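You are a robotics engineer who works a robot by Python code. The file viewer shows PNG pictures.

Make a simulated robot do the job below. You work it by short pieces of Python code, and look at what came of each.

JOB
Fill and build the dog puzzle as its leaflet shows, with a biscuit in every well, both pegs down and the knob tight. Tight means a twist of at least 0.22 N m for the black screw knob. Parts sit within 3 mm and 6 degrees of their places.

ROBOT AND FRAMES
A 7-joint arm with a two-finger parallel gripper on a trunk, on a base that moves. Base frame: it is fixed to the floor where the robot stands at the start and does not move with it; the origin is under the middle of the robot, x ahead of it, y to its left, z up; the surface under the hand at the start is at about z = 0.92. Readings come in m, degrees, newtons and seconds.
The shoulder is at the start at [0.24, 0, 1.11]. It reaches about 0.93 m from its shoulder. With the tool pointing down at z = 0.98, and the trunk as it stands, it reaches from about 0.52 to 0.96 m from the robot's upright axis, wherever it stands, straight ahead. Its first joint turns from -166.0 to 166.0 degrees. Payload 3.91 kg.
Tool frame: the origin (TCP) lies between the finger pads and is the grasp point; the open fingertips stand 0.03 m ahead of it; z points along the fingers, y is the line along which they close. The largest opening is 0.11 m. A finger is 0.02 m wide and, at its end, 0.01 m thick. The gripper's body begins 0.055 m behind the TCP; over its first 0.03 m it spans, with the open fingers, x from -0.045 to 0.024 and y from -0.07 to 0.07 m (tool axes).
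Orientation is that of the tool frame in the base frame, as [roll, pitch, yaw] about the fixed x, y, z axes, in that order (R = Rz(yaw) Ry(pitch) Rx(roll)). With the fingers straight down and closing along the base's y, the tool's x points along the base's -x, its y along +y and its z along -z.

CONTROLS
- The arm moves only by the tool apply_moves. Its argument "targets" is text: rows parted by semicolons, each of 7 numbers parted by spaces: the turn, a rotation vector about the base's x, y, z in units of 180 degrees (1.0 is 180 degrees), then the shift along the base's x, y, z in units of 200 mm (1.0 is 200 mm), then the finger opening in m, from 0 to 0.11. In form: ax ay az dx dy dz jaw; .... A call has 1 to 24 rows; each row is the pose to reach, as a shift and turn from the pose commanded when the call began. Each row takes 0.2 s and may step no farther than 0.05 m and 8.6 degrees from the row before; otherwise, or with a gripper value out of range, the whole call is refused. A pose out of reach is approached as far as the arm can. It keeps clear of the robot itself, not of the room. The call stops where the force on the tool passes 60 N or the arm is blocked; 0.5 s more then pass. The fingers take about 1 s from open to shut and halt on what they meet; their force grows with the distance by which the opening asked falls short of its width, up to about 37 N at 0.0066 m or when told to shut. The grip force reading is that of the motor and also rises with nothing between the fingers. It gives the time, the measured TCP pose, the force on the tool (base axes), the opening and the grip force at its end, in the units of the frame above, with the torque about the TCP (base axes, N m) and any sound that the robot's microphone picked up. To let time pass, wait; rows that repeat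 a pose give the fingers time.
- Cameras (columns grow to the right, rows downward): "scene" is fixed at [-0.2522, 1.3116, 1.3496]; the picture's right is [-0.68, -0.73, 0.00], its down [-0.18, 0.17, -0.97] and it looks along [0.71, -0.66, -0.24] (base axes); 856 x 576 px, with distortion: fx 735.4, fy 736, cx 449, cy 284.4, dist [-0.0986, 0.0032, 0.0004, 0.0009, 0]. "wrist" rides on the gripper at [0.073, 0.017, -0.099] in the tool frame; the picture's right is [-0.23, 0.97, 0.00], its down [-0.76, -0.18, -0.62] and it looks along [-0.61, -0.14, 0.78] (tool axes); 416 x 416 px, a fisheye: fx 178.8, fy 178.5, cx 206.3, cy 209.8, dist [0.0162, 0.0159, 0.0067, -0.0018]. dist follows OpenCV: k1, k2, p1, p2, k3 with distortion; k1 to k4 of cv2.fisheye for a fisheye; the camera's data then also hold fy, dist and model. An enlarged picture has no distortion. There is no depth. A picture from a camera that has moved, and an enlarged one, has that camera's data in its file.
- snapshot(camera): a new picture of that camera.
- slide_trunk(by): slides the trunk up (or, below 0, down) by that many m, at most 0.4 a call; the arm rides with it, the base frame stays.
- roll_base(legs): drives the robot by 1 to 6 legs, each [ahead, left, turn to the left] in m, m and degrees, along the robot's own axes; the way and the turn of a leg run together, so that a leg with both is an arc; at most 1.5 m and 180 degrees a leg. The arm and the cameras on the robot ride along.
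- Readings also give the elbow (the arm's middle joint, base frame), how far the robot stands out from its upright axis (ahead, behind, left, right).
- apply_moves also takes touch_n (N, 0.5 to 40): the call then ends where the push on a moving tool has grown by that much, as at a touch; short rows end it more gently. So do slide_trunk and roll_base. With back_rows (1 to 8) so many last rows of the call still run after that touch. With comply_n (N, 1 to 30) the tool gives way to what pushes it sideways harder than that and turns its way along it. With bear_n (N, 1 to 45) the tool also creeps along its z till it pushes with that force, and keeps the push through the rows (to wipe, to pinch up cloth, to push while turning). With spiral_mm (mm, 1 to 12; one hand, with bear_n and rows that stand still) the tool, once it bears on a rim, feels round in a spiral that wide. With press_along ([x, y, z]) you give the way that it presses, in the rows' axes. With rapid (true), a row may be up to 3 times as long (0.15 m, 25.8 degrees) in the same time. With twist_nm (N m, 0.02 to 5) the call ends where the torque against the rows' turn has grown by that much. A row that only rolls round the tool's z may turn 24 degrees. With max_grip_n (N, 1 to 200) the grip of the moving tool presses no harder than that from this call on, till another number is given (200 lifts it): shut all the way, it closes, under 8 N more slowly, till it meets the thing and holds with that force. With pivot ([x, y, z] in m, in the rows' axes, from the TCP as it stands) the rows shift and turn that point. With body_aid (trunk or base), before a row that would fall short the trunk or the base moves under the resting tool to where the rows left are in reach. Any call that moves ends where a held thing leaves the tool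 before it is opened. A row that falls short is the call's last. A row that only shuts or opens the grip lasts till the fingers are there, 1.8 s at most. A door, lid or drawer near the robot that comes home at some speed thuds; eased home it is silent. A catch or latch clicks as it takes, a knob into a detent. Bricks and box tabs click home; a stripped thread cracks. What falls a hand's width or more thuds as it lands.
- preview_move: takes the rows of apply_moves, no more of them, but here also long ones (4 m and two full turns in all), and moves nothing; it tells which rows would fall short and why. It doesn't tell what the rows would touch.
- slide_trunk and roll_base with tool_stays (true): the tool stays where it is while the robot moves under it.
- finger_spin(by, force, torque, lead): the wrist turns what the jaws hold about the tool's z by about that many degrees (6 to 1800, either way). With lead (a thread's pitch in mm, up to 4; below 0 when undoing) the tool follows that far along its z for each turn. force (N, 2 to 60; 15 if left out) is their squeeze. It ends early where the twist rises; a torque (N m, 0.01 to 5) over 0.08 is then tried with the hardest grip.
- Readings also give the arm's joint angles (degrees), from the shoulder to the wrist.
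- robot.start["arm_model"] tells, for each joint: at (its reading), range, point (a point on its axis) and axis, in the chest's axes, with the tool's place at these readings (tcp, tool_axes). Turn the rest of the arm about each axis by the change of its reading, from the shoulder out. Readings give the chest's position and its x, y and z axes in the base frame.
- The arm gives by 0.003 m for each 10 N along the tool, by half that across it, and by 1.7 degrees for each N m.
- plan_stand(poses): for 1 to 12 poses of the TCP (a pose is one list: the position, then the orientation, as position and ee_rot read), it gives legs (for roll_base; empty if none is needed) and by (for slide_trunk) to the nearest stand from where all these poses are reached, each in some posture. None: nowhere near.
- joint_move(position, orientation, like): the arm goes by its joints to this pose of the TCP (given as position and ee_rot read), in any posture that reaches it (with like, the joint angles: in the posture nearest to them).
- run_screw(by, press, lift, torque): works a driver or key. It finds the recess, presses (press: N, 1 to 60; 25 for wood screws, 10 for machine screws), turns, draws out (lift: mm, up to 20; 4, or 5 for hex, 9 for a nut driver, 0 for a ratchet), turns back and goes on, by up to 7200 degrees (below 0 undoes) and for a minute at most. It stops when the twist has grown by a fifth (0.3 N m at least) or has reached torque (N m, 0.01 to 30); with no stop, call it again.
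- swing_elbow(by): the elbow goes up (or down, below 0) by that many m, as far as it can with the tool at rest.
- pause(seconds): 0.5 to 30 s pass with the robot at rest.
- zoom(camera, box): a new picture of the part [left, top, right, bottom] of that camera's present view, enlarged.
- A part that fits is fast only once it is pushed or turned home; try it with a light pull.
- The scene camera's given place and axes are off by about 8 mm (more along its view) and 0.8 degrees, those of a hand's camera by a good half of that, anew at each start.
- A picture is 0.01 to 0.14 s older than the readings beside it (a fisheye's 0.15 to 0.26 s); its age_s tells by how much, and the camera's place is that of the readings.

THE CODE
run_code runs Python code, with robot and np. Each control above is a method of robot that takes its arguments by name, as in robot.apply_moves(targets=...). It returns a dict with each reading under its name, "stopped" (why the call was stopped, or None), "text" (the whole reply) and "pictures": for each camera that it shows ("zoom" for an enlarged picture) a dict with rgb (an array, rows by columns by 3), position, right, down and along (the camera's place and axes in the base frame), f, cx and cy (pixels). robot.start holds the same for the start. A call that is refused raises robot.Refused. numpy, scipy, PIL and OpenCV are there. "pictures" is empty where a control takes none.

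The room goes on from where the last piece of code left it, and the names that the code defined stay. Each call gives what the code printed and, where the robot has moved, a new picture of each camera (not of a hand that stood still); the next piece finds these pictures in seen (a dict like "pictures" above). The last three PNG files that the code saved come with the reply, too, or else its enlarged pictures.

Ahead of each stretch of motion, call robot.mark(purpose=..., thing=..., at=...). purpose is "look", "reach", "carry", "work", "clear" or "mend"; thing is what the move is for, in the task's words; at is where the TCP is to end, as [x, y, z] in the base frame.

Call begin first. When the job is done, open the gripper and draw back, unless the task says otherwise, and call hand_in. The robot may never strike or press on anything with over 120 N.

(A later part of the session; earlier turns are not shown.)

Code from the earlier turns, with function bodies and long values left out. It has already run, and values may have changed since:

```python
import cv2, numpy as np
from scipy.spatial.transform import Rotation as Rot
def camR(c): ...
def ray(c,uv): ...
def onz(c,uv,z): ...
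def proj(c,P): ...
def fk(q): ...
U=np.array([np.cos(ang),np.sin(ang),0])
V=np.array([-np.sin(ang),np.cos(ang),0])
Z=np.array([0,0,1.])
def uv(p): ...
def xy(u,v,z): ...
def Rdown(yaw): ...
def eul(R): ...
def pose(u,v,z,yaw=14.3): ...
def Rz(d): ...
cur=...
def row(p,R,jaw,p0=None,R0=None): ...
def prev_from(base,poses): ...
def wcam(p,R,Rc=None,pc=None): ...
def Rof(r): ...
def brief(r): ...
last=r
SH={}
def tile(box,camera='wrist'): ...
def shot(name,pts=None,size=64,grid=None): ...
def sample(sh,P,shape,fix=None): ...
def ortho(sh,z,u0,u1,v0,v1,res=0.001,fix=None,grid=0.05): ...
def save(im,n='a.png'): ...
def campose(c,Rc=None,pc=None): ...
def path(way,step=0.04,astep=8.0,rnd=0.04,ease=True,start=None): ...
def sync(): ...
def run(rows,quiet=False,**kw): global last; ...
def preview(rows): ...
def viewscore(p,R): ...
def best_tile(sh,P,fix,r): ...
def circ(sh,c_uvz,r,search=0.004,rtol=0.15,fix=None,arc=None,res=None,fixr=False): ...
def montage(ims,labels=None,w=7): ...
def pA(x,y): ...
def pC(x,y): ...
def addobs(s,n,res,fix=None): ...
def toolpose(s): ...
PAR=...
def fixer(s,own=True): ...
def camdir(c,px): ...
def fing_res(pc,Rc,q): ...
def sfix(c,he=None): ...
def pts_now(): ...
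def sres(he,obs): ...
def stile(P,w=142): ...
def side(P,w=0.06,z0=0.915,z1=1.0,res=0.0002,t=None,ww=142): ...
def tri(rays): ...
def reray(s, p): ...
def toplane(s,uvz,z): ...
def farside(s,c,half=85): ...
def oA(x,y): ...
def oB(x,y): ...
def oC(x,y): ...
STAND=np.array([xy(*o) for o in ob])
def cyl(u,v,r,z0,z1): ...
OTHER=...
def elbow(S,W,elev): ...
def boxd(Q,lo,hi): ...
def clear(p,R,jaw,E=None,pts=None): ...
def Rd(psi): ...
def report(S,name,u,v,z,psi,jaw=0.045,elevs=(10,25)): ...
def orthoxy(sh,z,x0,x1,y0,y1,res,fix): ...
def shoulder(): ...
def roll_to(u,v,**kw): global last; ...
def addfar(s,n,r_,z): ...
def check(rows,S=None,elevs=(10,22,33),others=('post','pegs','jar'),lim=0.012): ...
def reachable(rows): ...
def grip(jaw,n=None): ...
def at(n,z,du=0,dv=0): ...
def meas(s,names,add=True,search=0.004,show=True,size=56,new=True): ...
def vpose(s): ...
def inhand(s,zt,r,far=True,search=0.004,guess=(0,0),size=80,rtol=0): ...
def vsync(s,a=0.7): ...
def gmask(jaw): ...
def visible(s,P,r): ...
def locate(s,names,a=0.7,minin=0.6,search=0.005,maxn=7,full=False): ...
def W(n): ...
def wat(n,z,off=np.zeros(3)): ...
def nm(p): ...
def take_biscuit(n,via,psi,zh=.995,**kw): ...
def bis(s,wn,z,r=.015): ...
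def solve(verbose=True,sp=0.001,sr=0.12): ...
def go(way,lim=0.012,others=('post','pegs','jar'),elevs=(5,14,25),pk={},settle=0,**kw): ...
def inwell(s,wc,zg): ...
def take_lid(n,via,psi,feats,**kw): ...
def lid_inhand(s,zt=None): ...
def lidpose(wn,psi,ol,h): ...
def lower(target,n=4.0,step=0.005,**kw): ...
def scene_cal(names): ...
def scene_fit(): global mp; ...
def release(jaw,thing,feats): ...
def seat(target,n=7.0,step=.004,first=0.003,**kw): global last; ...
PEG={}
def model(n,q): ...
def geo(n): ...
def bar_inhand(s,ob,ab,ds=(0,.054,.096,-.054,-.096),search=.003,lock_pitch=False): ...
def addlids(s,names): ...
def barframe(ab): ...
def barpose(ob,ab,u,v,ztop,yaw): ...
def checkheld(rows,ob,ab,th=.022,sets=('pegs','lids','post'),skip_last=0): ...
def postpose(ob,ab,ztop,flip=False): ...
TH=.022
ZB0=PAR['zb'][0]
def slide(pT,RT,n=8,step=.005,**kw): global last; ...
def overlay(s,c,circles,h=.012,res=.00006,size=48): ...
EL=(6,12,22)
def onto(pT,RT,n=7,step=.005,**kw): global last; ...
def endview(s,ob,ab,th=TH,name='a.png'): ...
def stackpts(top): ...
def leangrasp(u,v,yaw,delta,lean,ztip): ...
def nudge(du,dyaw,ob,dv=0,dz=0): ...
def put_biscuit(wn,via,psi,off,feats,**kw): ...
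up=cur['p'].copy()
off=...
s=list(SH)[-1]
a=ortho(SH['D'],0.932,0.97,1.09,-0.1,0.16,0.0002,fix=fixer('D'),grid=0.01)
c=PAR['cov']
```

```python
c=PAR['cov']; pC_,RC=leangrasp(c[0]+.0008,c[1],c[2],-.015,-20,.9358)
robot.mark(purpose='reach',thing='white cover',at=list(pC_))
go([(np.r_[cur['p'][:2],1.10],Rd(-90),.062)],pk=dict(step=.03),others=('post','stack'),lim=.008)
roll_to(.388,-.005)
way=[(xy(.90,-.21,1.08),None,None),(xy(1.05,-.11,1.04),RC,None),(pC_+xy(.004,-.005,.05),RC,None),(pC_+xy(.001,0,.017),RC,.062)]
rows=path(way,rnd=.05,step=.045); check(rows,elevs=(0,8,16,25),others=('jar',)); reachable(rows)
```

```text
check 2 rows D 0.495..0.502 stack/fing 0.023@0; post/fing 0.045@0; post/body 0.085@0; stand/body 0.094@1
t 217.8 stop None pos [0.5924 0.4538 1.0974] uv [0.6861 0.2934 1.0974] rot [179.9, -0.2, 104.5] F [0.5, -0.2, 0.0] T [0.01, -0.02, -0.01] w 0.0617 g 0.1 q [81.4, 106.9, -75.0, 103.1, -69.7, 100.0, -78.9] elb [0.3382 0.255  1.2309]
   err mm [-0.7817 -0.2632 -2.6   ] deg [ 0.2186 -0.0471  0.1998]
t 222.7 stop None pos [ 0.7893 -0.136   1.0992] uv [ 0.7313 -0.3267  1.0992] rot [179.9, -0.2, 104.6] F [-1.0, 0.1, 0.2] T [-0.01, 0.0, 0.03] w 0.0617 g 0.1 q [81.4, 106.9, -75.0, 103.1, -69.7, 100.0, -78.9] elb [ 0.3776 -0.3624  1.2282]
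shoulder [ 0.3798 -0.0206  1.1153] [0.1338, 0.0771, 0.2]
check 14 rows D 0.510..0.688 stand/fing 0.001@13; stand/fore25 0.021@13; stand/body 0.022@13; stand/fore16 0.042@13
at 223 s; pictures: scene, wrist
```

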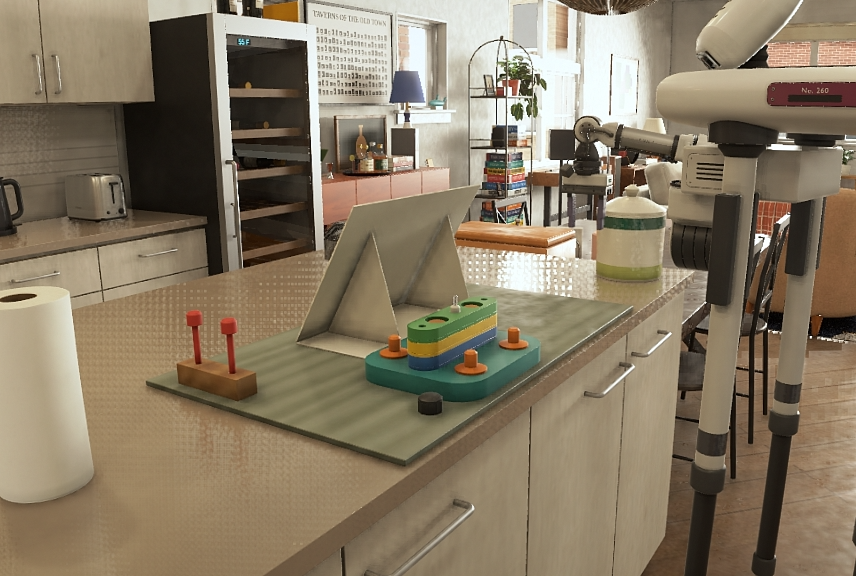

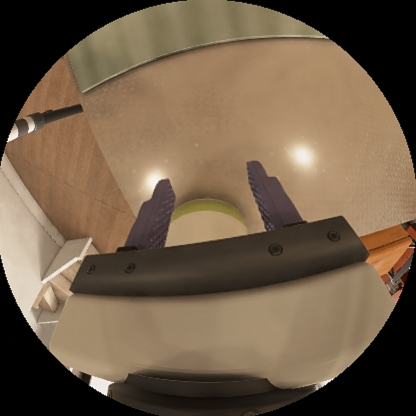

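```python
def clear(p,R,jaw,E=None,pts=None):
    pts=STAND if pts is None else pts
    Q=(pts-p)@R; o={}; Qa=Q.copy(); Qa[:,1]=np.abs(Qa[:,1])
    o['body']=boxd(Q,(-.045,-.07,-.105),(.024,.07,-.055)).min()
    o['fing']=min(boxd(Qa,(-.0105,jaw/2,-.055),(.0105,jaw/2+.0175,.003)).min(),boxd(Qa,(-.0105,jaw/2,0),(.0105,jaw/2+.011,.03)).min())
    o['cam']=np.linalg.norm(Q-np.array([.078,.016,-.112]),axis=1).min()-.025
    o['flange']=boxd(Q,(0,0,-.205),(0,0,-.105)).min()-.04
    W_=p-R[:,2]*.205; o['wrist']=np.linalg.norm(pts-W_,axis=1).min()-.052
    if E is not None:
        o['fore']=min(np.linalg.norm(pts-(E+(W_-E)*t),axis=1).min()-np.interp(t,[0,.35,.45,.8,1],[.065,.05,.042,.042,.045]) for t in np.linspace(0,1,20))
    return o
go(way,pk=dict(rnd=.05,step=.045),settle=2,elevs=(0,8,18),others=('jar',),lim=.006)
s=nm('L'); locate(s,['c0','c1','c2'],a=0); p,R=vpose(s); print('true-cmd',uv(p-cur['p'])*1000,uv(np.degrees(Rot.from_matrix(R@cur['R'].T).as_rotvec())))
```

```text
check 14 rows D 0.510..0.688 stand/fing 0.009@13; stand/body 0.022@13; stand/fore18 0.039@13; stand/fore0 0.043@13
t 226.2 stop None pos [1.012  0.2689 0.9817] uv [1.0471 0.0106 0.9817] rot [-180.0, -20.0, 103.0] F [-0.5, 0.1, -0.9] T [0.02, 0.04, 0.03] w 0.0617 g 0.1 q [17.1, 94.3, -87.4, 56.1, -70.1, 85.8, -63.9] elb [ 0.7044 -0.1789  1.1436]
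   err mm [0.1859 1.1121 0.7092] deg [ 0.      0.     -0.2002]
L61 used [('c0', 0.1), ('c1', 0.0)] corr [-0.0005 -0.0004 -0.0001 -0.0069  0.0045  0.0157]
true-cmd [0.0897 0.8894 0.0942] [-0.0658  0.037  -0.1125]
at 226 s; pictures: scene, wrist, m.png
```

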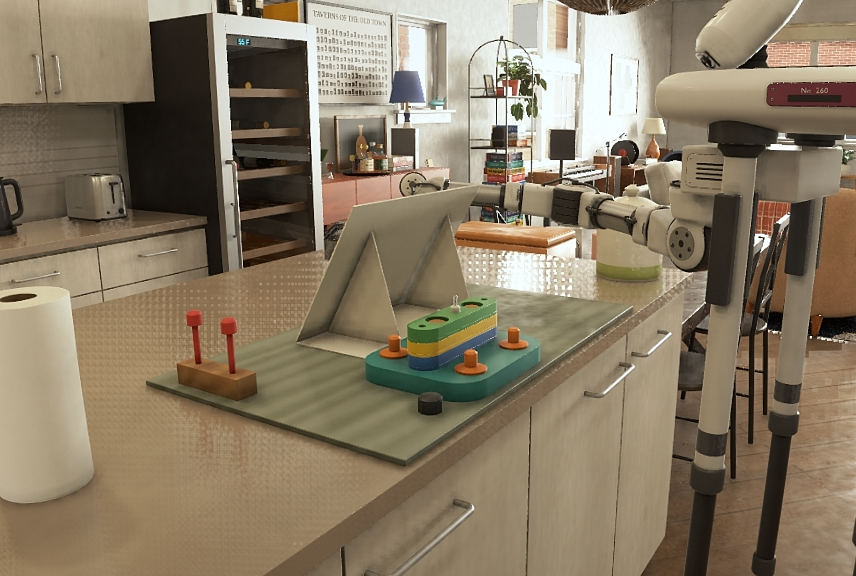

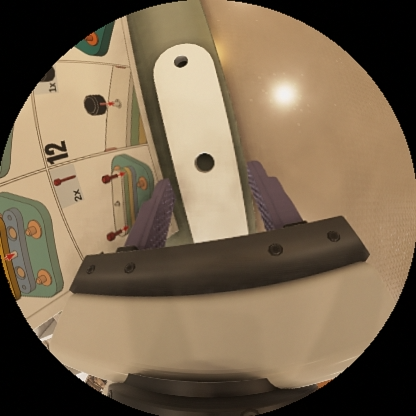

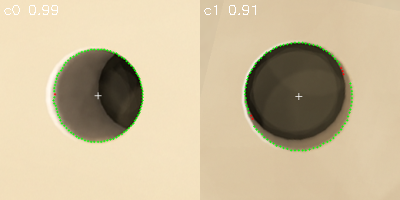

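```python
vsync(s,0.5)
r=slide(pC_,RC,n=4,step=.005,settle=1)
s=nm('L'); locate(s,['c0','c1','c2'],a=0); p,R=vpose(s); print('true-target',uv(p-pC_)*1000)
```

```text
vsync true-cmd mm [0.0897 0.8894 0.0942] deg [-0.0658  0.037  -0.1125]
t 227.4 stop None pos [1.0105 0.2691 0.9635] uv [1.0457 0.0112 0.9635] rot [-180.0, -20.0, 103.0] F [-0.9, 0.2, -0.8] T [0.01, 0.02, -0.01] w 0.0617 g 0.0 q [17.3, 92.9, -88.0, 56.7, -70.7, 84.4, -64.0] elb [ 0.705  -0.1789  1.1375]
   err mm [ 0.0507  1.596  -0.4908]
["joints allow a turn about the tool's z of: [250.0, -110.0]"]
L62 used [('c0', 0.5), ('c1', 0.5)] corr [ 0.0004 -0.0006  0.002   0.0524  0.0118  0.0131]
true-target [0.9875 1.365  1.4533]
at 227 s; pictures: scene, wrist, m.png
```

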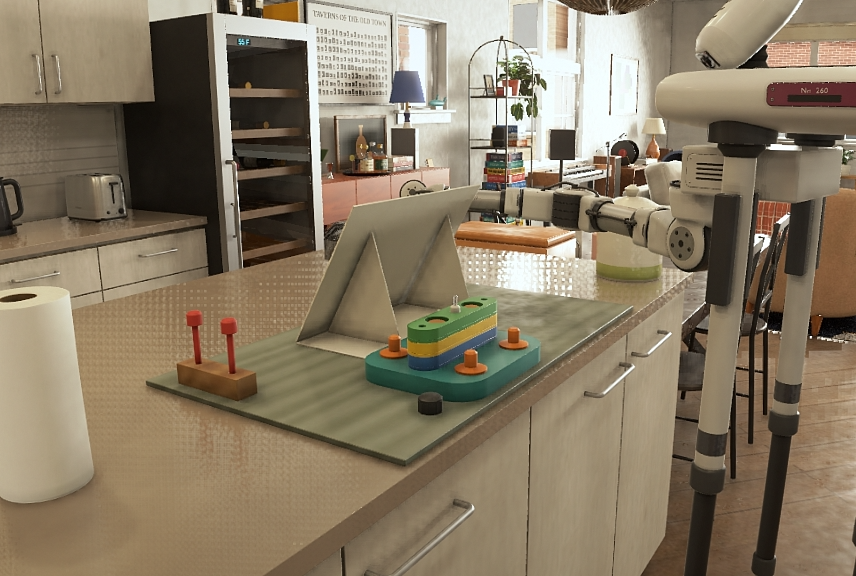

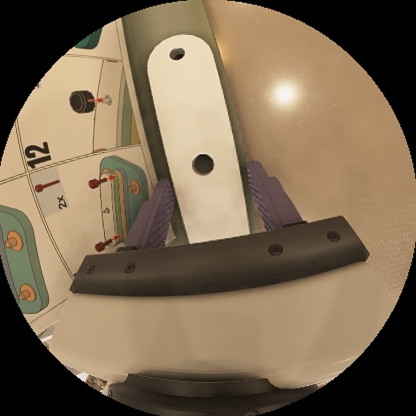

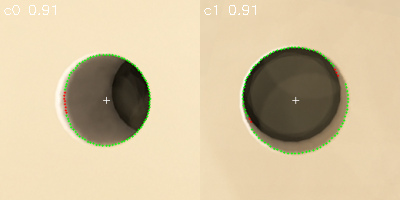

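```python
r=grip(0.0,35); assert .05<r['grip_width']<.056
s=nm('P'); shot(s); p,R=vpose(s); t=np.radians(c[2])
ob,ab=bar_inhand(s,R.T@(xy(c[0]+.001,c[1],PAR['zc'][0])-p),R.T@xy(np.cos(t),np.sin(t),0),ds=(0,.096,-.096),search=.004)
print('tip depth below cover top',(barframe(ab)[:,2]@(np.array([0,0,.03])-ob)))
shot(s,pts=[p+R@np.array([0,0,.025])],size=130); save(SH[s]['tiles'][-1]['rgb'],'a.png')
```

```text
t 228.5 stop None pos [1.0117 0.2682 0.9629] uv [1.0466 0.01   0.9629] rot [-180.0, -20.0, 103.0] F [-0.3, -0.2, 0.0] T [-0.06, 0.05, 0.02] w 0.0533 g 36.9 q [17.3, 92.9, -88.0, 56.7, -70.8, 84.5, -64.1] elb [ 0.705  -0.1789  1.1375]
   err mm [ 0.8549  0.6591 -1.0908] deg [ 0.      0.     -0.2002]
bar in hand mm [16.4544 -0.1558 29.2137] axis [ 0.9401 -0.0049  0.3408] | world [1.047  0.0355 0.9417] yaw 89.04 pitch 0.09 cost 2.0 [0, 0.096]
tip depth below cover top 0.006347105537219988
at 229 s; pictures: scene, wrist, h.png, a.png
```

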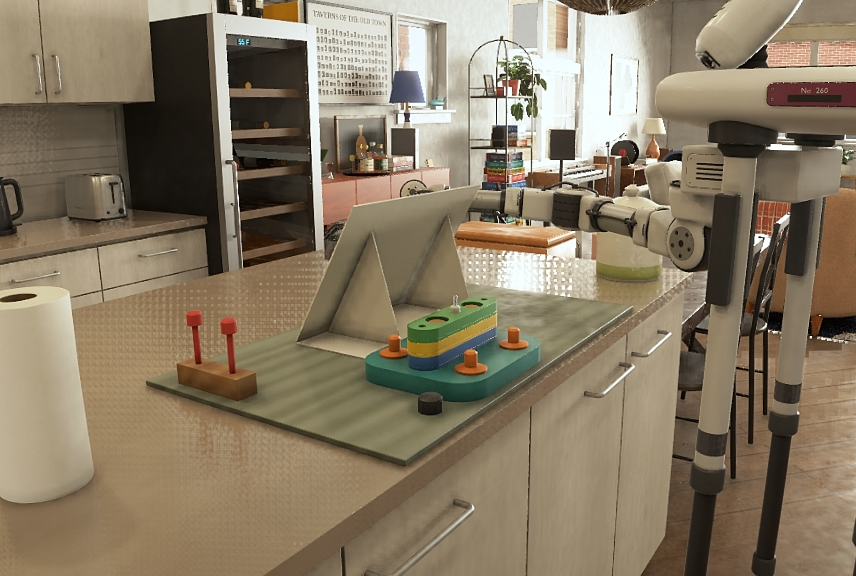

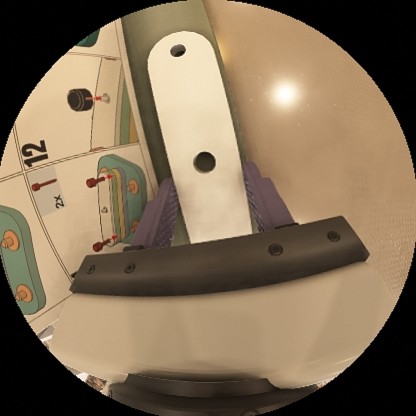

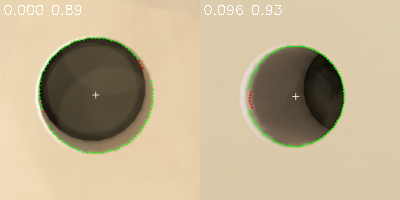

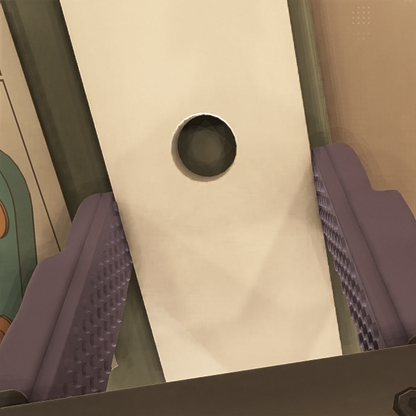

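```python
TC=.012
ab=np.array([ab[0],-0.0005,ab[2]]); ab/=np.linalg.norm(ab); ob[1]=0
pH,RH=postpose(ob,ab,1.078+TC); pF,_=postpose(ob,ab,ZB0+3*TH+TC)
dB=xy(.336,.55,0)-np.r_[shoulder()[:2],0]; pI=pH-dB
c0=cur['p']
way=[(c0+xy(.006,-.005,.035),cur['R'],None),(xy(1.045,-.20,1.04),None,None),(xy(.90,-.245,1.09),None,None),(pI,RH,0.0)]
rows=path(way,rnd=.06,step=.042); assert checkheld(rows,ob,ab,th=TC,sets=('jar','stack'))>=0.012
robot.mark(purpose='carry',thing='white cover',at=list(pF))
go(way,pk=dict(rnd=.06,step=.042),elevs=(0,10,20),lim=0.006,others=('jar',))
assert .05<last['grip_width']<.056
S_=shoulder(); print('roll check'); 
for f_ in np.linspace(0,1,6): check([(pI+dB*f_,RH,.054)],S=S_+dB*f_,elevs=(10,20),others=('post','stack'))
checkheld([(pI+dB*f_,RH,0) for f_ in np.linspace(0,1,30)],ob,ab,th=TC,sets=('post','stack'))
```

```text
held {'stand': (np.float64(0.024), 0), 'jar': (np.float64(0.111), 14), 'stack': (np.float64(0.332), 0)}
check 15 rows D 0.498..0.705 stand/body 0.027@0; stand/fing 0.027@0; stand/fore20 0.037@0; stand/fore0 0.045@0
t 231.9 stop None pos [ 0.7713 -0.0602  1.1108] uv [ 0.7325 -0.2488  1.1108] rot [179.8, -20.1, 104.0] F [0.4, -1.8, -0.7] T [-0.04, -0.01, -0.03] w 0.0533 g 37.8 q [79.4, 100.9, -70.1, 104.3, -54.4, 99.9, -70.5] elb [ 0.3883 -0.3735  1.195 ]
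   err mm [ 1.1477 -0.094  -1.0568] deg [ 0.2141 -0.1401 -0.165 ]
roll check
check 1 rows D 0.497..0.497 stand/cam 0.194@0; stand/body 0.225@0; stand/fing 0.236@0; stand/flange 0.244@0
check 1 rows D 0.497..0.497 stand/cam 0.117@0; stand/body 0.122@0; stand/fing 0.146@0; stand/flange 0.153@0
check 1 rows D 0.497..0.497 stand/body 0.067@0; stand/fing 0.097@0; stand/flange 0.101@0; stand/cam 0.106@0
check 1 rows D 0.497..0.497 stand/body 0.076@0; stand/fing 0.106@0; stand/flange 0.107@0; stand/cam 0.114@0
check 1 rows D 0.497..0.497 stack/fing 0.061@0; stand/body 0.085@0; stand/fing 0.114@0; stand/flange 0.116@0
check 1 rows D 0.497..0.497 post/fing 0.040@0; stack/fing 0.054@0; stand/body 0.094@0; post/body 0.117@0
held {'stand': (np.float64(0.125), 9), 'post': (np.float64(0.025), 23), 'stack': (np.float64(0.052), 18)}
at 232 s; pictures: scene, wrist
```

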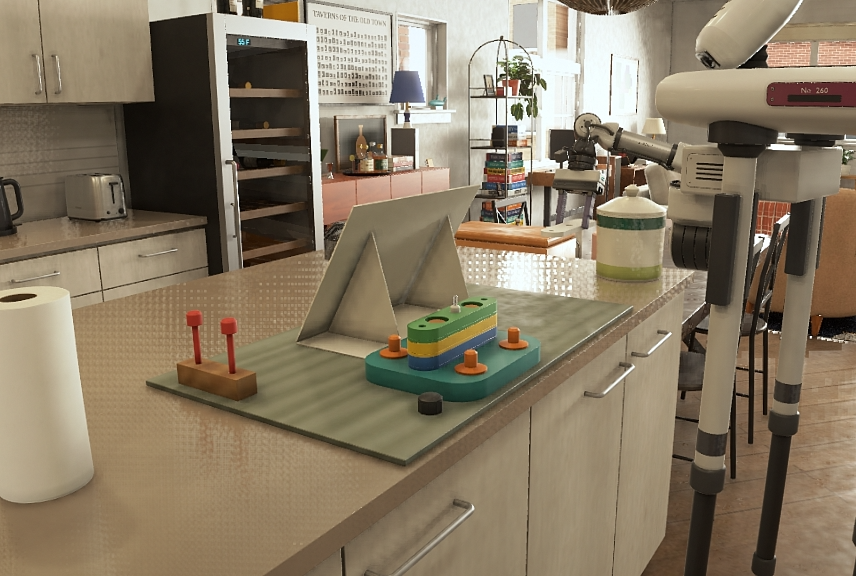

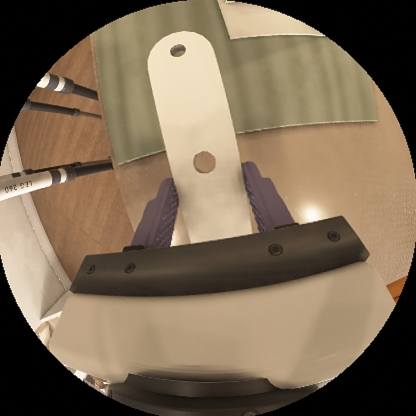

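```python
roll_to(.336,.55)
s=nm('H'); locate(s,['mFL','mNL','mFR','mNR'],a=0)
ob,ab=bar_inhand(s,ob,ab,ds=(0,.096,-.096)); print(np.array(PAR['base']))
p,R=vpose(s); P=p+R@ob; 
save(ortho(SH[s],P[2],uv(P)[0]-.045,uv(P)[0]+.045,uv(P)[1]-.05,uv(P)[1]+.13,.0002,fix=fixer(s),grid=.01),'a.png')
```

```text
t 236.4 stop None pos [0.5888 0.4892 1.1108] uv [0.6914 0.3286 1.1108] rot [179.9, -20.0, 104.3] F [-0.6, 0.9, -1.4] T [-0.03, -0.01, -0.05] w 0.0533 g 36.8 q [79.2, 100.9, -70.2, 104.2, -54.4, 99.9, -70.6] elb [0.3496 0.2012 1.1952]
shoulder [0.3386 0.5547 1.1159] [-0.0505, 0.6167, -0.0]
H64 used [('mFL', 0.4), ('mNL', 0.6)] corr [-0.0002 -0.0029 -0.0002 -0.1131  0.0098  0.0286]
bar in hand mm [16.4247 -0.1055 29.0213] axis [ 0.94   -0.0053  0.3411] | world [0.6909 0.3513 1.0895] yaw 90.36 pitch 0.02 cost 1.2 [0, 0.096]
[ 0.687   0.3467 -0.1748]
at 236 s; pictures: scene, wrist, m.png, h.png, a.png
```

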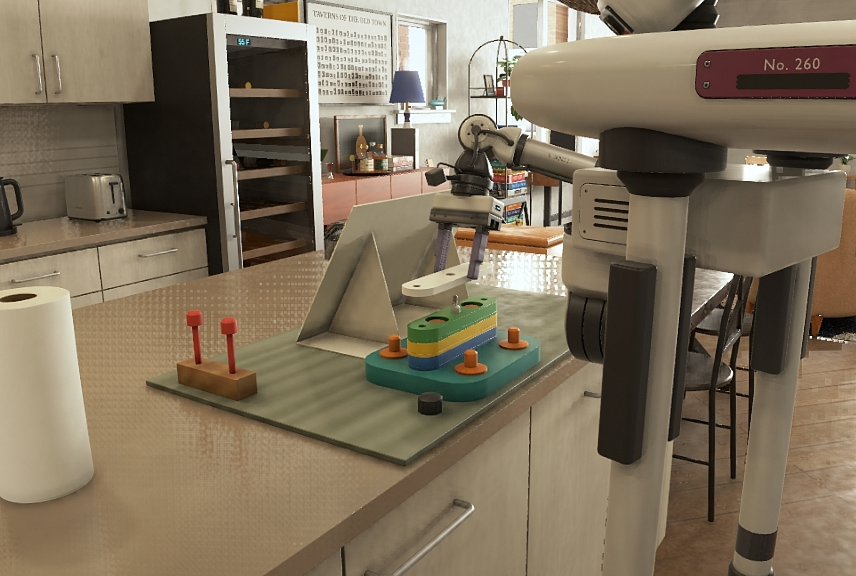

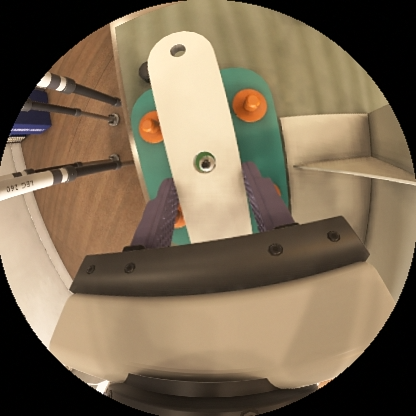

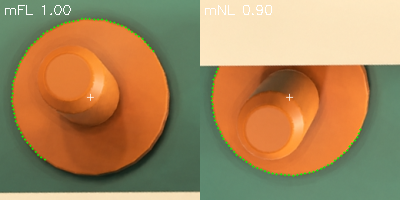

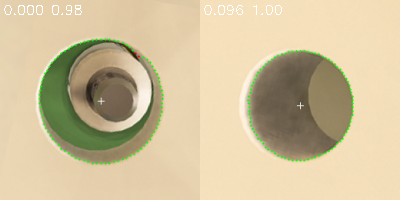

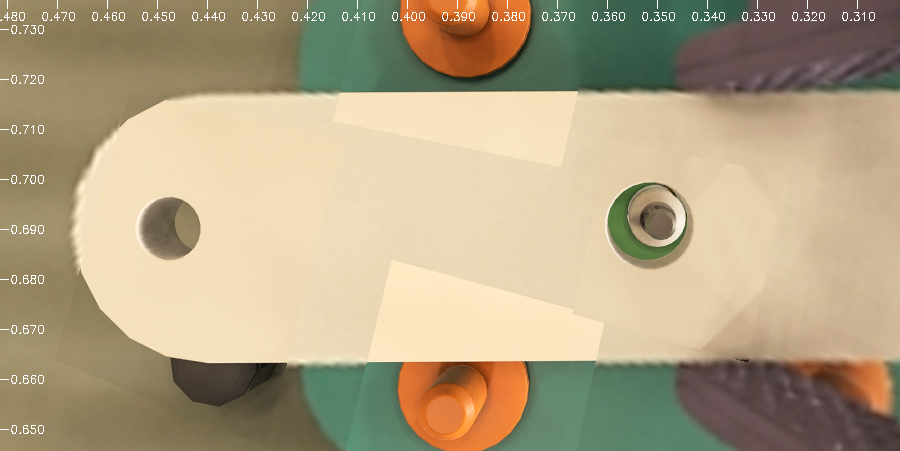

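```python
g=np.r_[PAR['base'][:2],1.053]; shot(s,pts=[xy(*g)],size=44); res=circ(SH[s],g,.003,search=.003,rtol=.15,fix=fixer(s)); print('post tip',res['c'],res['r'],res['inl'])
vsync(s,1.0)
pH,RH=postpose(ob,ab,1.057+TC)
run(path([(pH+.006*Z,RH,0.0),(pH,RH,0.0)],step=.012,rnd=.004)+[(pH,RH,0.0)]*2)
s=nm('H'); locate(s,['mFL','mNL','mFR','mNR'],a=0)
ob,ab=bar_inhand(s,ob,ab,ds=(0,.096))
shot(s,pts=[xy(*g)],size=44); res=circ(SH[s],g,.003,search=.003,rtol=.15,fix=fixer(s)); print('post tip',res['c'],res['r'],res['inl']); save(res['dbg'],'a.png')
```

```text
post tip [0.6867 0.347  1.053 ] 0.003294179884495853 0.7666666666666667
vsync true-cmd mm [-0.4166 -2.6124  0.3646] deg [-0.0391  0.0643  0.0853]
t 237.6 stop None pos [0.5874 0.4836 1.0897] uv [0.6886 0.3235 1.0897] rot [179.9, -20.1, 104.0] F [-1.0, -0.1, -0.9] T [-0.03, 0.02, 0.0] w 0.0533 g 37.0 q [80.3, 99.1, -71.8, 105.8, -56.4, 98.7, -70.9] elb [0.344  0.1995 1.1833]
   err mm [ 1.145   2.5254 -0.9787] deg [ 0.1748 -0.0535  0.1451]
H65 used [('mFL', 0.4), ('mNL', 0.3)] corr [-0.0008 -0.0006 -0.0001 -0.0243  0.0366 -0.0132]
bar in hand mm [16.4407 -0.1007 29.018 ] axis [ 0.9402 -0.0057  0.3406] | world [0.6881 0.3486 1.0689] yaw 89.93 pitch 0.17 cost 1.3 [0, 0.096]
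post tip [0.6878 0.3461 1.053 ] 0.0035715967113284556 0.7111111111111111
at 238 s; pictures: scene, wrist, m.png, h.png, a.png
```

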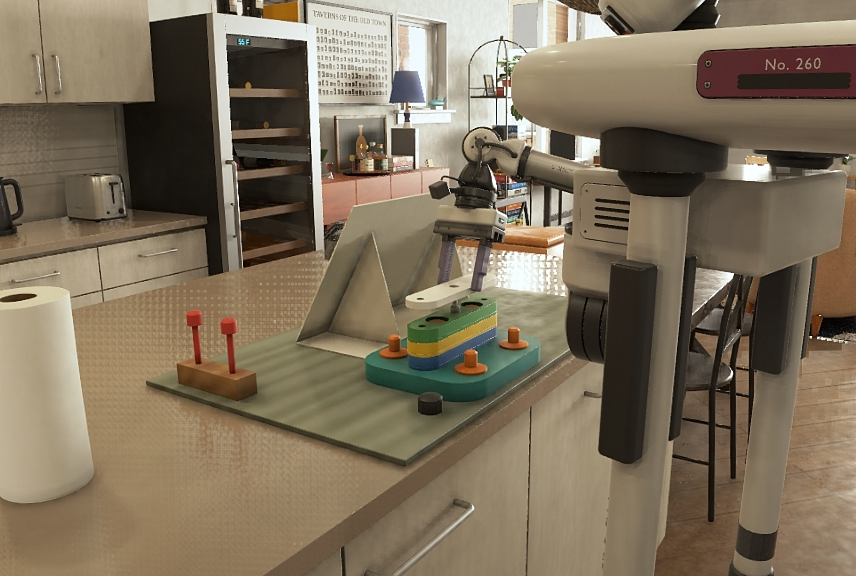

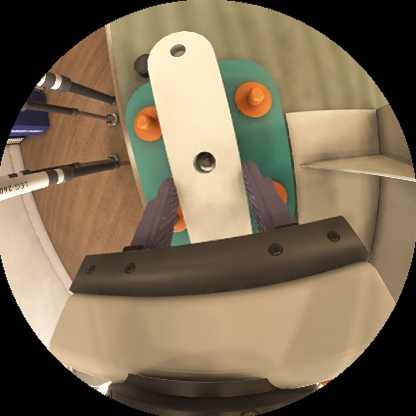

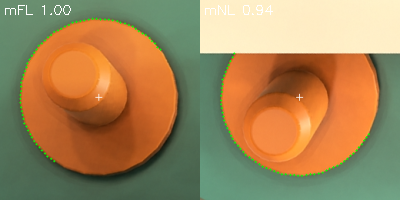

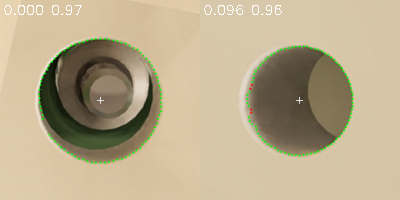

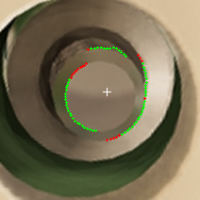

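```python
vsync(s,0.85)
p1,R1=postpose(ob,ab,ZB0+3*TH+TC-.004)
r=onto(p1,R1,n=7,comply_n=2); print('cover top',r['position'][2]+(R1@ob)[2],'want',ZB0+3*TH+TC)
s=nm('H'); locate(s,['mFL','mNL'],a=0)
ob_,ab_=bar_inhand(s,ob,ab,ds=(0,.096))
save(np.hstack([side(xy(.687,.45,1),w=.07,z0=.945,z1=1.05,res=.00012,ww=140),side(xy(.687,.25,1),w=.07,z0=.945,z1=1.05,res=.00012,ww=140)]),'b.png')
endview(s,ob_,ab_,th=TC)
```

```text
vsync true-cmd mm [ 1.0718  1.8515 -0.1812] deg [ 0.1392 -0.0007  0.0809]
t 239.9 stop stopped in row 8: the force on the tool changed by as much as was asked; the commanded pose now lies on the row's line, as far along as the tool got pos [0.5867 0.4801 1.0588] uv [0.6871 0.3203 1.0588] rot [179.9, -20.1, 103.8] F [-0.6, -0.7, 0.8] T [-0.05, 0.04, 0.0] w 0.0533 g 37.2 q [81.0, 96.5, -74.4, 107.6, -59.4, 96.8, -71.5] elb [0.3396 0.1967 1.1654]
   err mm [ 0.2057 -1.0526  0.    ]
cover top 1.037115834812357 want 1.0379909725451488
H66 used [('mFL', 0.2), ('mNL', 0.4)] corr [ 0.0001  0.0007 -0.0004  0.0088 -0.0081 -0.0118]
bar in hand mm [16.1179 -0.3181 31.5484] axis [ 0.9451 -0.004   0.3268] | world [0.6873 0.3469 1.0349] yaw 89.74 pitch 1.04 cost 17.2 [0, 0.096]
at 240 s; pictures: scene, wrist, h.png, b.png, a.png
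```

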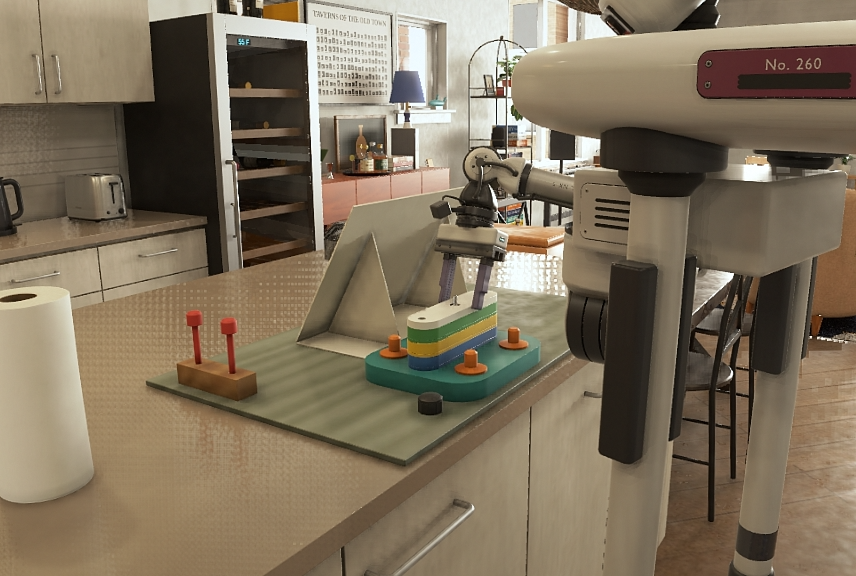

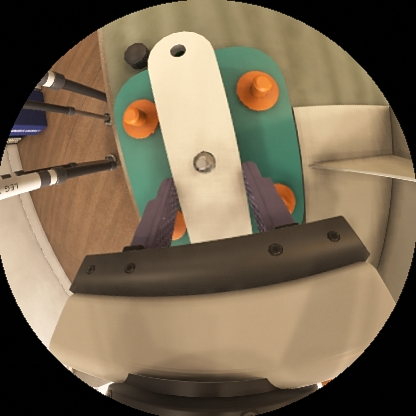

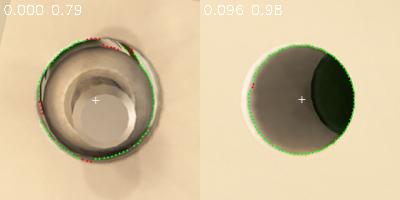

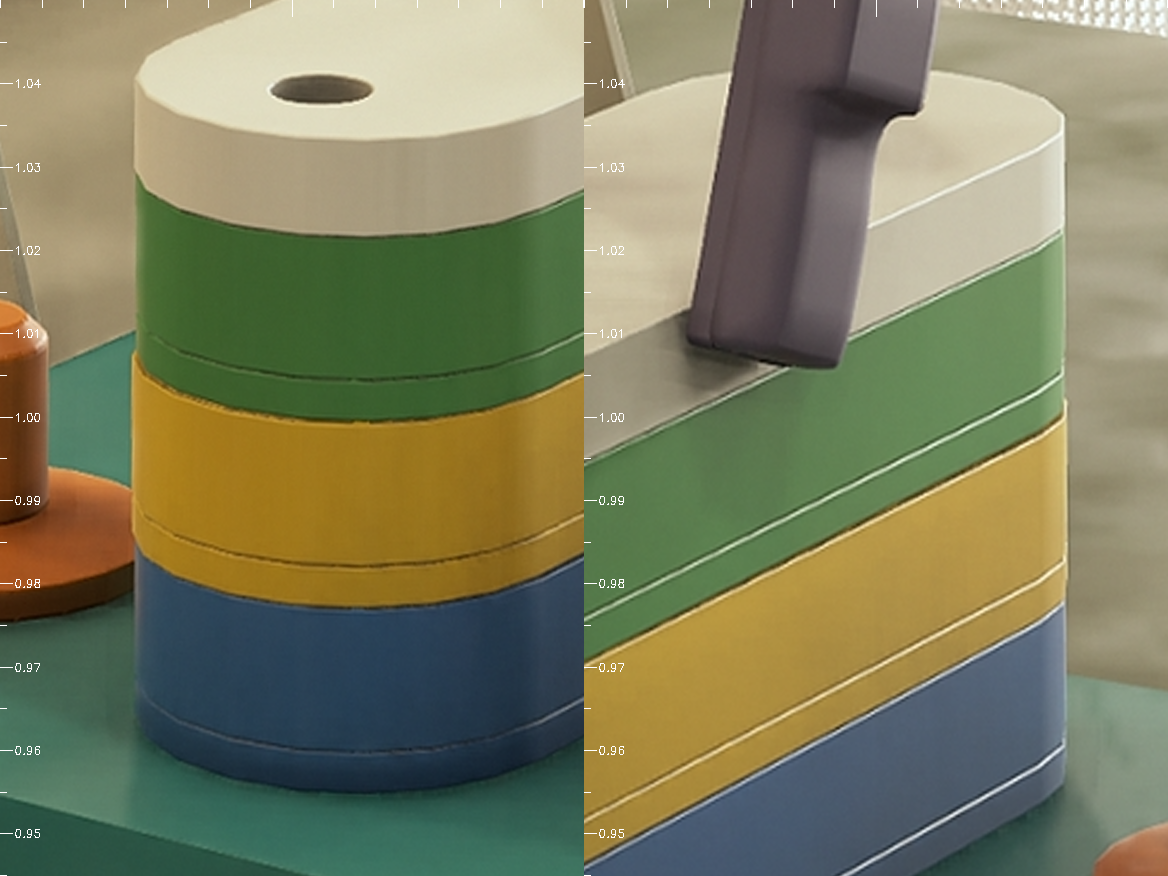

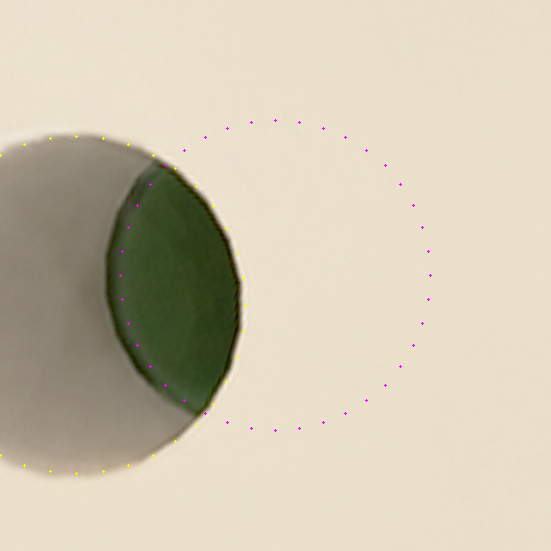

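```python
robot.mark(purpose='clear',thing='white cover',at=list(cur['p']+.05*Z))
grip(.068); vsync(s,.6)
PAR['pC']=[*PAR['base'][:2],PAR['base'][2],ZB0+3*TH+TC]
OTHER['stack']=stackpts(1.038)
ZP=1.063
def peghead(s,g,search=.005):
    """head's centre from its far rim; g: guess of the top's centre"""
    g=np.r_[g[:2],g[2]-.003]; shot(s,pts=[xy(*g)],size=90)
    res=circ(SH[s],g,.012,search=search,rtol=0,fix=fixer(s),arc=farside(s,g,105),fixr=True)
    g2=np.r_[res['c'][:2],g[2]+.003]; res2=circ(SH[s],g2,.009,search=.002,rtol=.06,fix=fixer(s))
    print('head',res['c'],'%.2f'%res['inl'],'top',res2['c'],'r %.4f %.2f'%(res2['r'],res2['inl'])); save(montage([res['dbg'],res2['dbg']]),'h.png'); return res['c'],res2['c']
P1=PEG['p1']
robot.mark(purpose='reach',thing='red peg',at=list(xy(P1[0],P1[1],ZP)))
go([(cur['p']+.055*Z,None,.068),(xy(.76,.50,1.135),None,None),(xy(P1[0],P1[1],1.135),Rd(-90),.05),(xy(P1[0],P1[1],1.095),Rd(-90),.046)],pk=dict(rnd=.045,step=.045),settle=2,elevs=(6,14,22),others=('post','stack','pegs'),lim=.008)
s=nm('L'); shot(s); h1,_=peghead(s,P1); p,R=vpose(s); print('hand-head',(uv(p)-h1)*1000)
save(np.hstack([side(xy(P1[0],P1[1],1),w=.05,z0=.94,z1=1.07,res=.00014,ww=190),side(xy(*PEG['p2']),w=.05,z0=.94,z1=1.07,res=.00014,ww=190)]),'b.png')
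```

```text
t 240.4 stop None pos [0.5868 0.4801 1.0588] uv [0.6872 0.3203 1.0588] rot [179.9, -20.1, 103.8] F [-0.4, 0.0, -0.8] T [0.01, -0.01, 0.02] w 0.0684 g 0.1 q [81.0, 96.5, -74.4, 107.6, -59.4, 96.8, -71.5] elb [0.3396 0.1967 1.1654]
   err mm [ 0.5593 -0.9692  0.    ] deg [ 0.2056 -0.0463 -0.0316]
vsync true-cmd mm [ 0.5236 -0.4256  0.1852] deg [ 0.2066 -0.0424  0.009 ]
check 12 rows D 0.477..0.612 stack/fing 0.015@0; pegs/fing 0.020@11; post/fing 0.030@0; stand/body 0.037@4
t 244.2 stop None pos [0.7285 0.8326 1.0951] uv [0.9116 0.6269 1.0951] rot [179.8, 0.2, 104.3] F [0.0, -0.3, -0.7] T [0.02, -0.01, 0.0] w 0.0461 g 0.0 q [19.4, 110.0, -86.5, 77.1, -71.2, 97.6, -44.5] elb [0.6378 0.402  1.2407]
   err mm [-0.8698  0.6279  0.1   ] deg [-0.1444 -0.2432  0.0003]
head [0.913  0.6262 1.0449] 1.00 top [0.9129 0.6257 1.0479] r 0.0086 0.93
hand-head [-1.4577  1.114  50.2255]
at 244 s; pictures: scene, wrist, h.png, b.png
```

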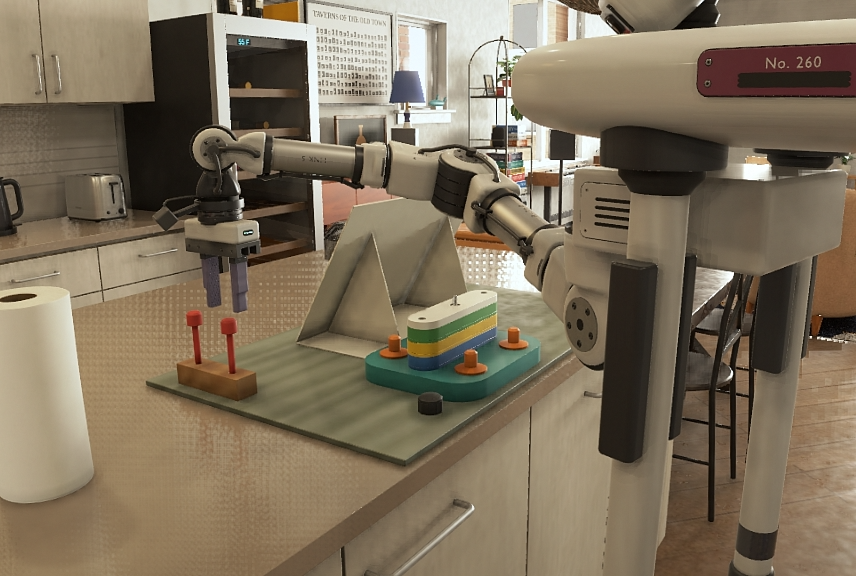

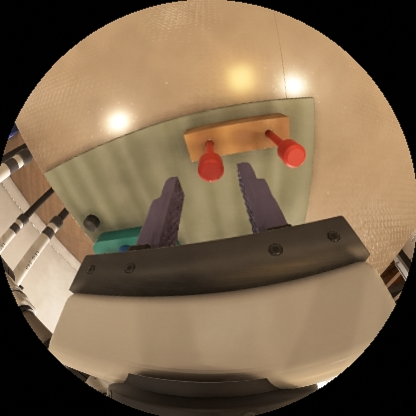

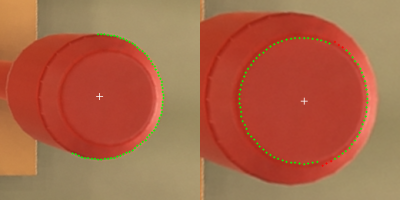

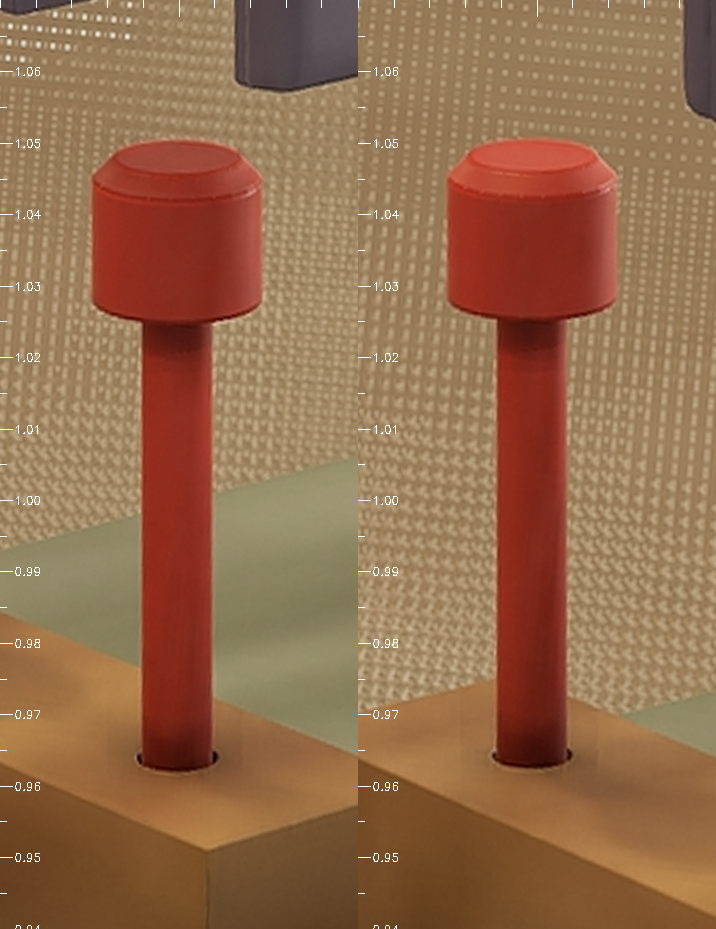

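```python
def take_peg(h,s):
    p,R=vpose(s); cur['p']=cur['p']+0.8*(p-cur['p'])
    run(path([(xy(h[0],h[1],ZP),Rd(-90),.042)],step=.018)+[(xy(h[0],h[1],ZP),Rd(-90),.042)])
    r=grip(0.0,20); assert .02<r['grip_width']<.026
    s=nm('P'); shot(s); hh,_=peghead(s,np.r_[h[:2],1.048],search=.004); p,R=vpose(s)
    o=R.T@(xy(hh[0],hh[1],1.048)-p); print('head top in hand mm',o*1000); return o
op=take_peg(h1,s)
OTHER['pegs']=np.array(cyl(.991,.626,.012,.965,1.048))
hole=W('C0'); LPEG=.118
def pegpose(hole,ztip,tip): R=Rd(-90); return xy(hole[0],hole[1],ztip)-R@tip
tip=np.array([op[0],0,op[2]+LPEG])
robot.mark(purpose='carry',thing='red peg',at=list(xy(hole[0],hole[1],1.073)))
c0=cur['p']
go([(c0+.075*Z,None,None),(xy(.74,.50,1.20),None,None),(pegpose(hole,1.065,tip)+.01*V,None,None),(pegpose(hole,1.046,tip),Rd(-90),0.0)],pk=dict(rnd=.03,step=.04),settle=2,elevs=(12,22,30),others=('post','stack','pegs'),lim=.01)
s=nm('H'); locate(s,['C0','C4','mNR','mFR','mNL','mFL'],a=0); p,R=vpose(s); print('true-cmd',uv(p-cur['p'])*1000)
save(side(xy(hole[0],hole[1],1),w=.05,z0=1.025,z1=1.175,res=.00016,ww=190),'b.png')
```

```text
t 245.2 stop None pos [0.7304 0.831  1.0631] uv [0.913  0.6248 1.0631] rot [179.8, 0.2, 104.3] F [1.1, -0.2, -0.7] T [0.01, 0.01, -0.02] w 0.0429 g 0.1 q [20.0, 107.6, -88.2, 79.2, -73.1, 95.0, -43.9] elb [0.6386 0.391  1.2247]
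   err mm [ 0.3944 -1.2894  0.1   ] deg [-0.1444 -0.2432  0.0003]
t 246.8 stop None pos [0.7304 0.8311 1.0631] uv [0.913  0.6249 1.0631] rot [179.8, 0.2, 104.3] F [-0.5, -0.3, -0.4] T [0.02, -0.02, 0.01] w 0.0228 g 17.9 q [20.0, 107.6, -88.2, 79.2, -73.1, 95.0, -43.9] elb [0.6386 0.391  1.2247]
   err mm [ 0.3944 -1.1894  0.1   ] deg [-0.1444 -0.2432  0.0003]
head [0.9132 0.6266 1.045 ] 0.60 top [0.9129 0.6257 1.048 ] r 0.0090 0.79
head top in hand mm [ 1.1527  0.1875 15.4029]
check 16 rows D 0.497..0.615 pegs/fing 0.040@0; stand/body 0.080@8; post/fore12 0.082@3; stand/fore12 0.085@0
t 250.5 stop None pos [0.6045 0.4103 1.1809] uv [0.6871 0.2483 1.1809] rot [179.8, 0.2, 104.3] F [-0.9, -0.2, 0.1] T [0.0, -0.01, 0.03] w 0.0228 g 18.2 q [79.1, 110.5, -67.2, 95.4, -66.2, 109.2, -79.6] elb [0.3475 0.2183 1.2549]
   err mm [ 0.6906 -1.1513  1.4971] deg [-0.1444 -0.2432  0.0003]
H69 used [('C0', 0.6), ('mNR', 0.4), ('mFR', 1.0), ('mNL', 0.2), ('mFL', 0.5)] corr [-0.0003  0.0003  0.0001  0.0422 -0.058  -0.0252]
true-cmd [ 0.0025 -0.1212  1.673 ]
at 251 s; pictures: scene, wrist, h.png, m.png, b.png
```

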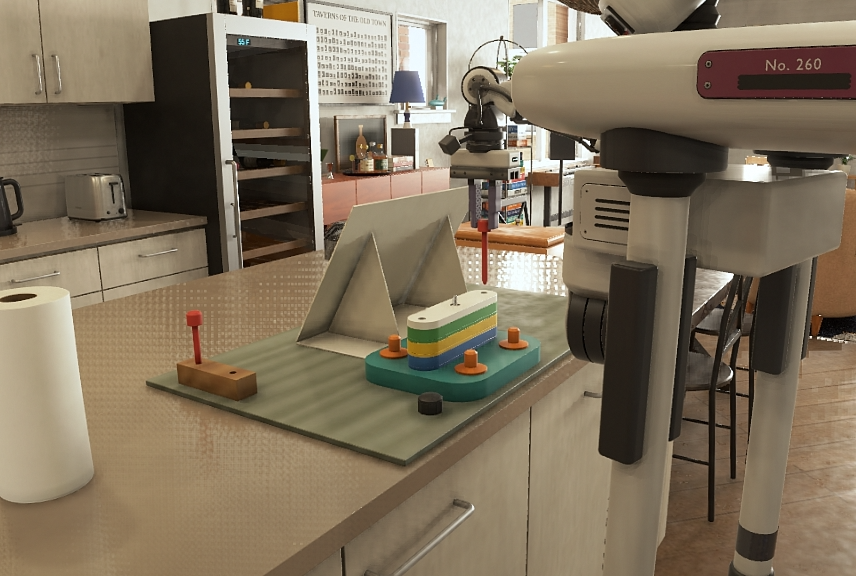

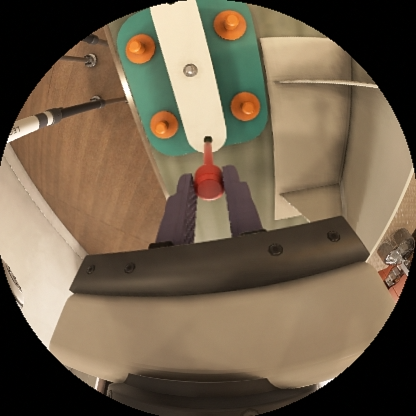

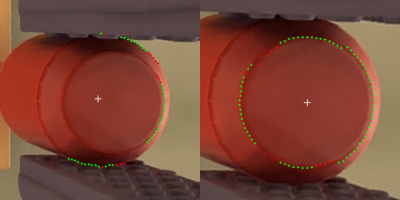

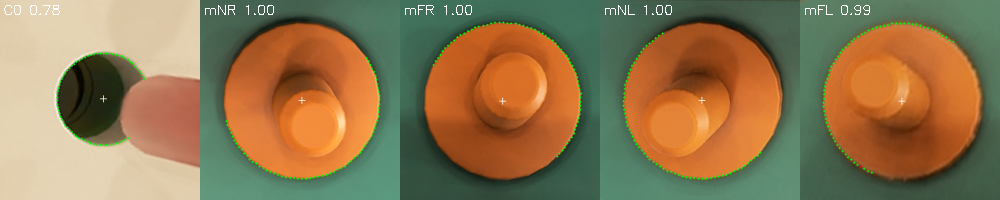

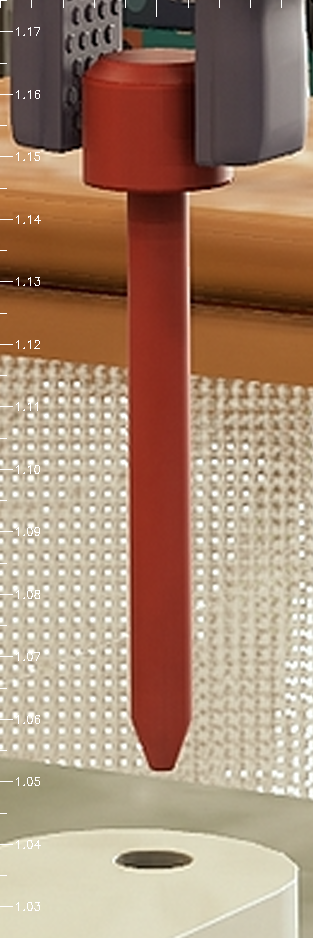

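```python
vsync(s,.8)
tgt=pegpose(hole,1.046,tip)+.0005*U+.0003*V; tgt[2]=1.069
r=onto(tgt,Rd(-90),n=8,step=.005,comply_n=2); print('TCP z',r['position'][2])
save(side(xy(hole[0],hole[1],1),w=.07,z0=1.0,z1=1.08,res=.00012,ww=130),'b.png')
```

```text
vsync true-cmd mm [ 0.0025 -0.1212  1.673 ] deg [-0.0692 -0.0763 -0.064 ]
t 255.9 stop stopped in row 23: the force on the tool changed by as much as was asked; the commanded pose now lies on the row's line, as far along as the tool got pos [0.6051 0.4119 1.0719] uv [0.6881 0.2497 1.0719] rot [179.8, 0.2, 104.3] F [0.5, -0.3, -0.1] T [0.02, -0.04, 0.03] w 0.0228 g 17.8 q [81.5, 102.1, -74.8, 105.6, -74.1, 100.9, -76.8] elb [0.3339 0.2014 1.1997]
   err mm [ 0.8614 -0.184   0.    ]
TCP z 1.0719
at 256 s; pictures: scene, wrist, b.png
```

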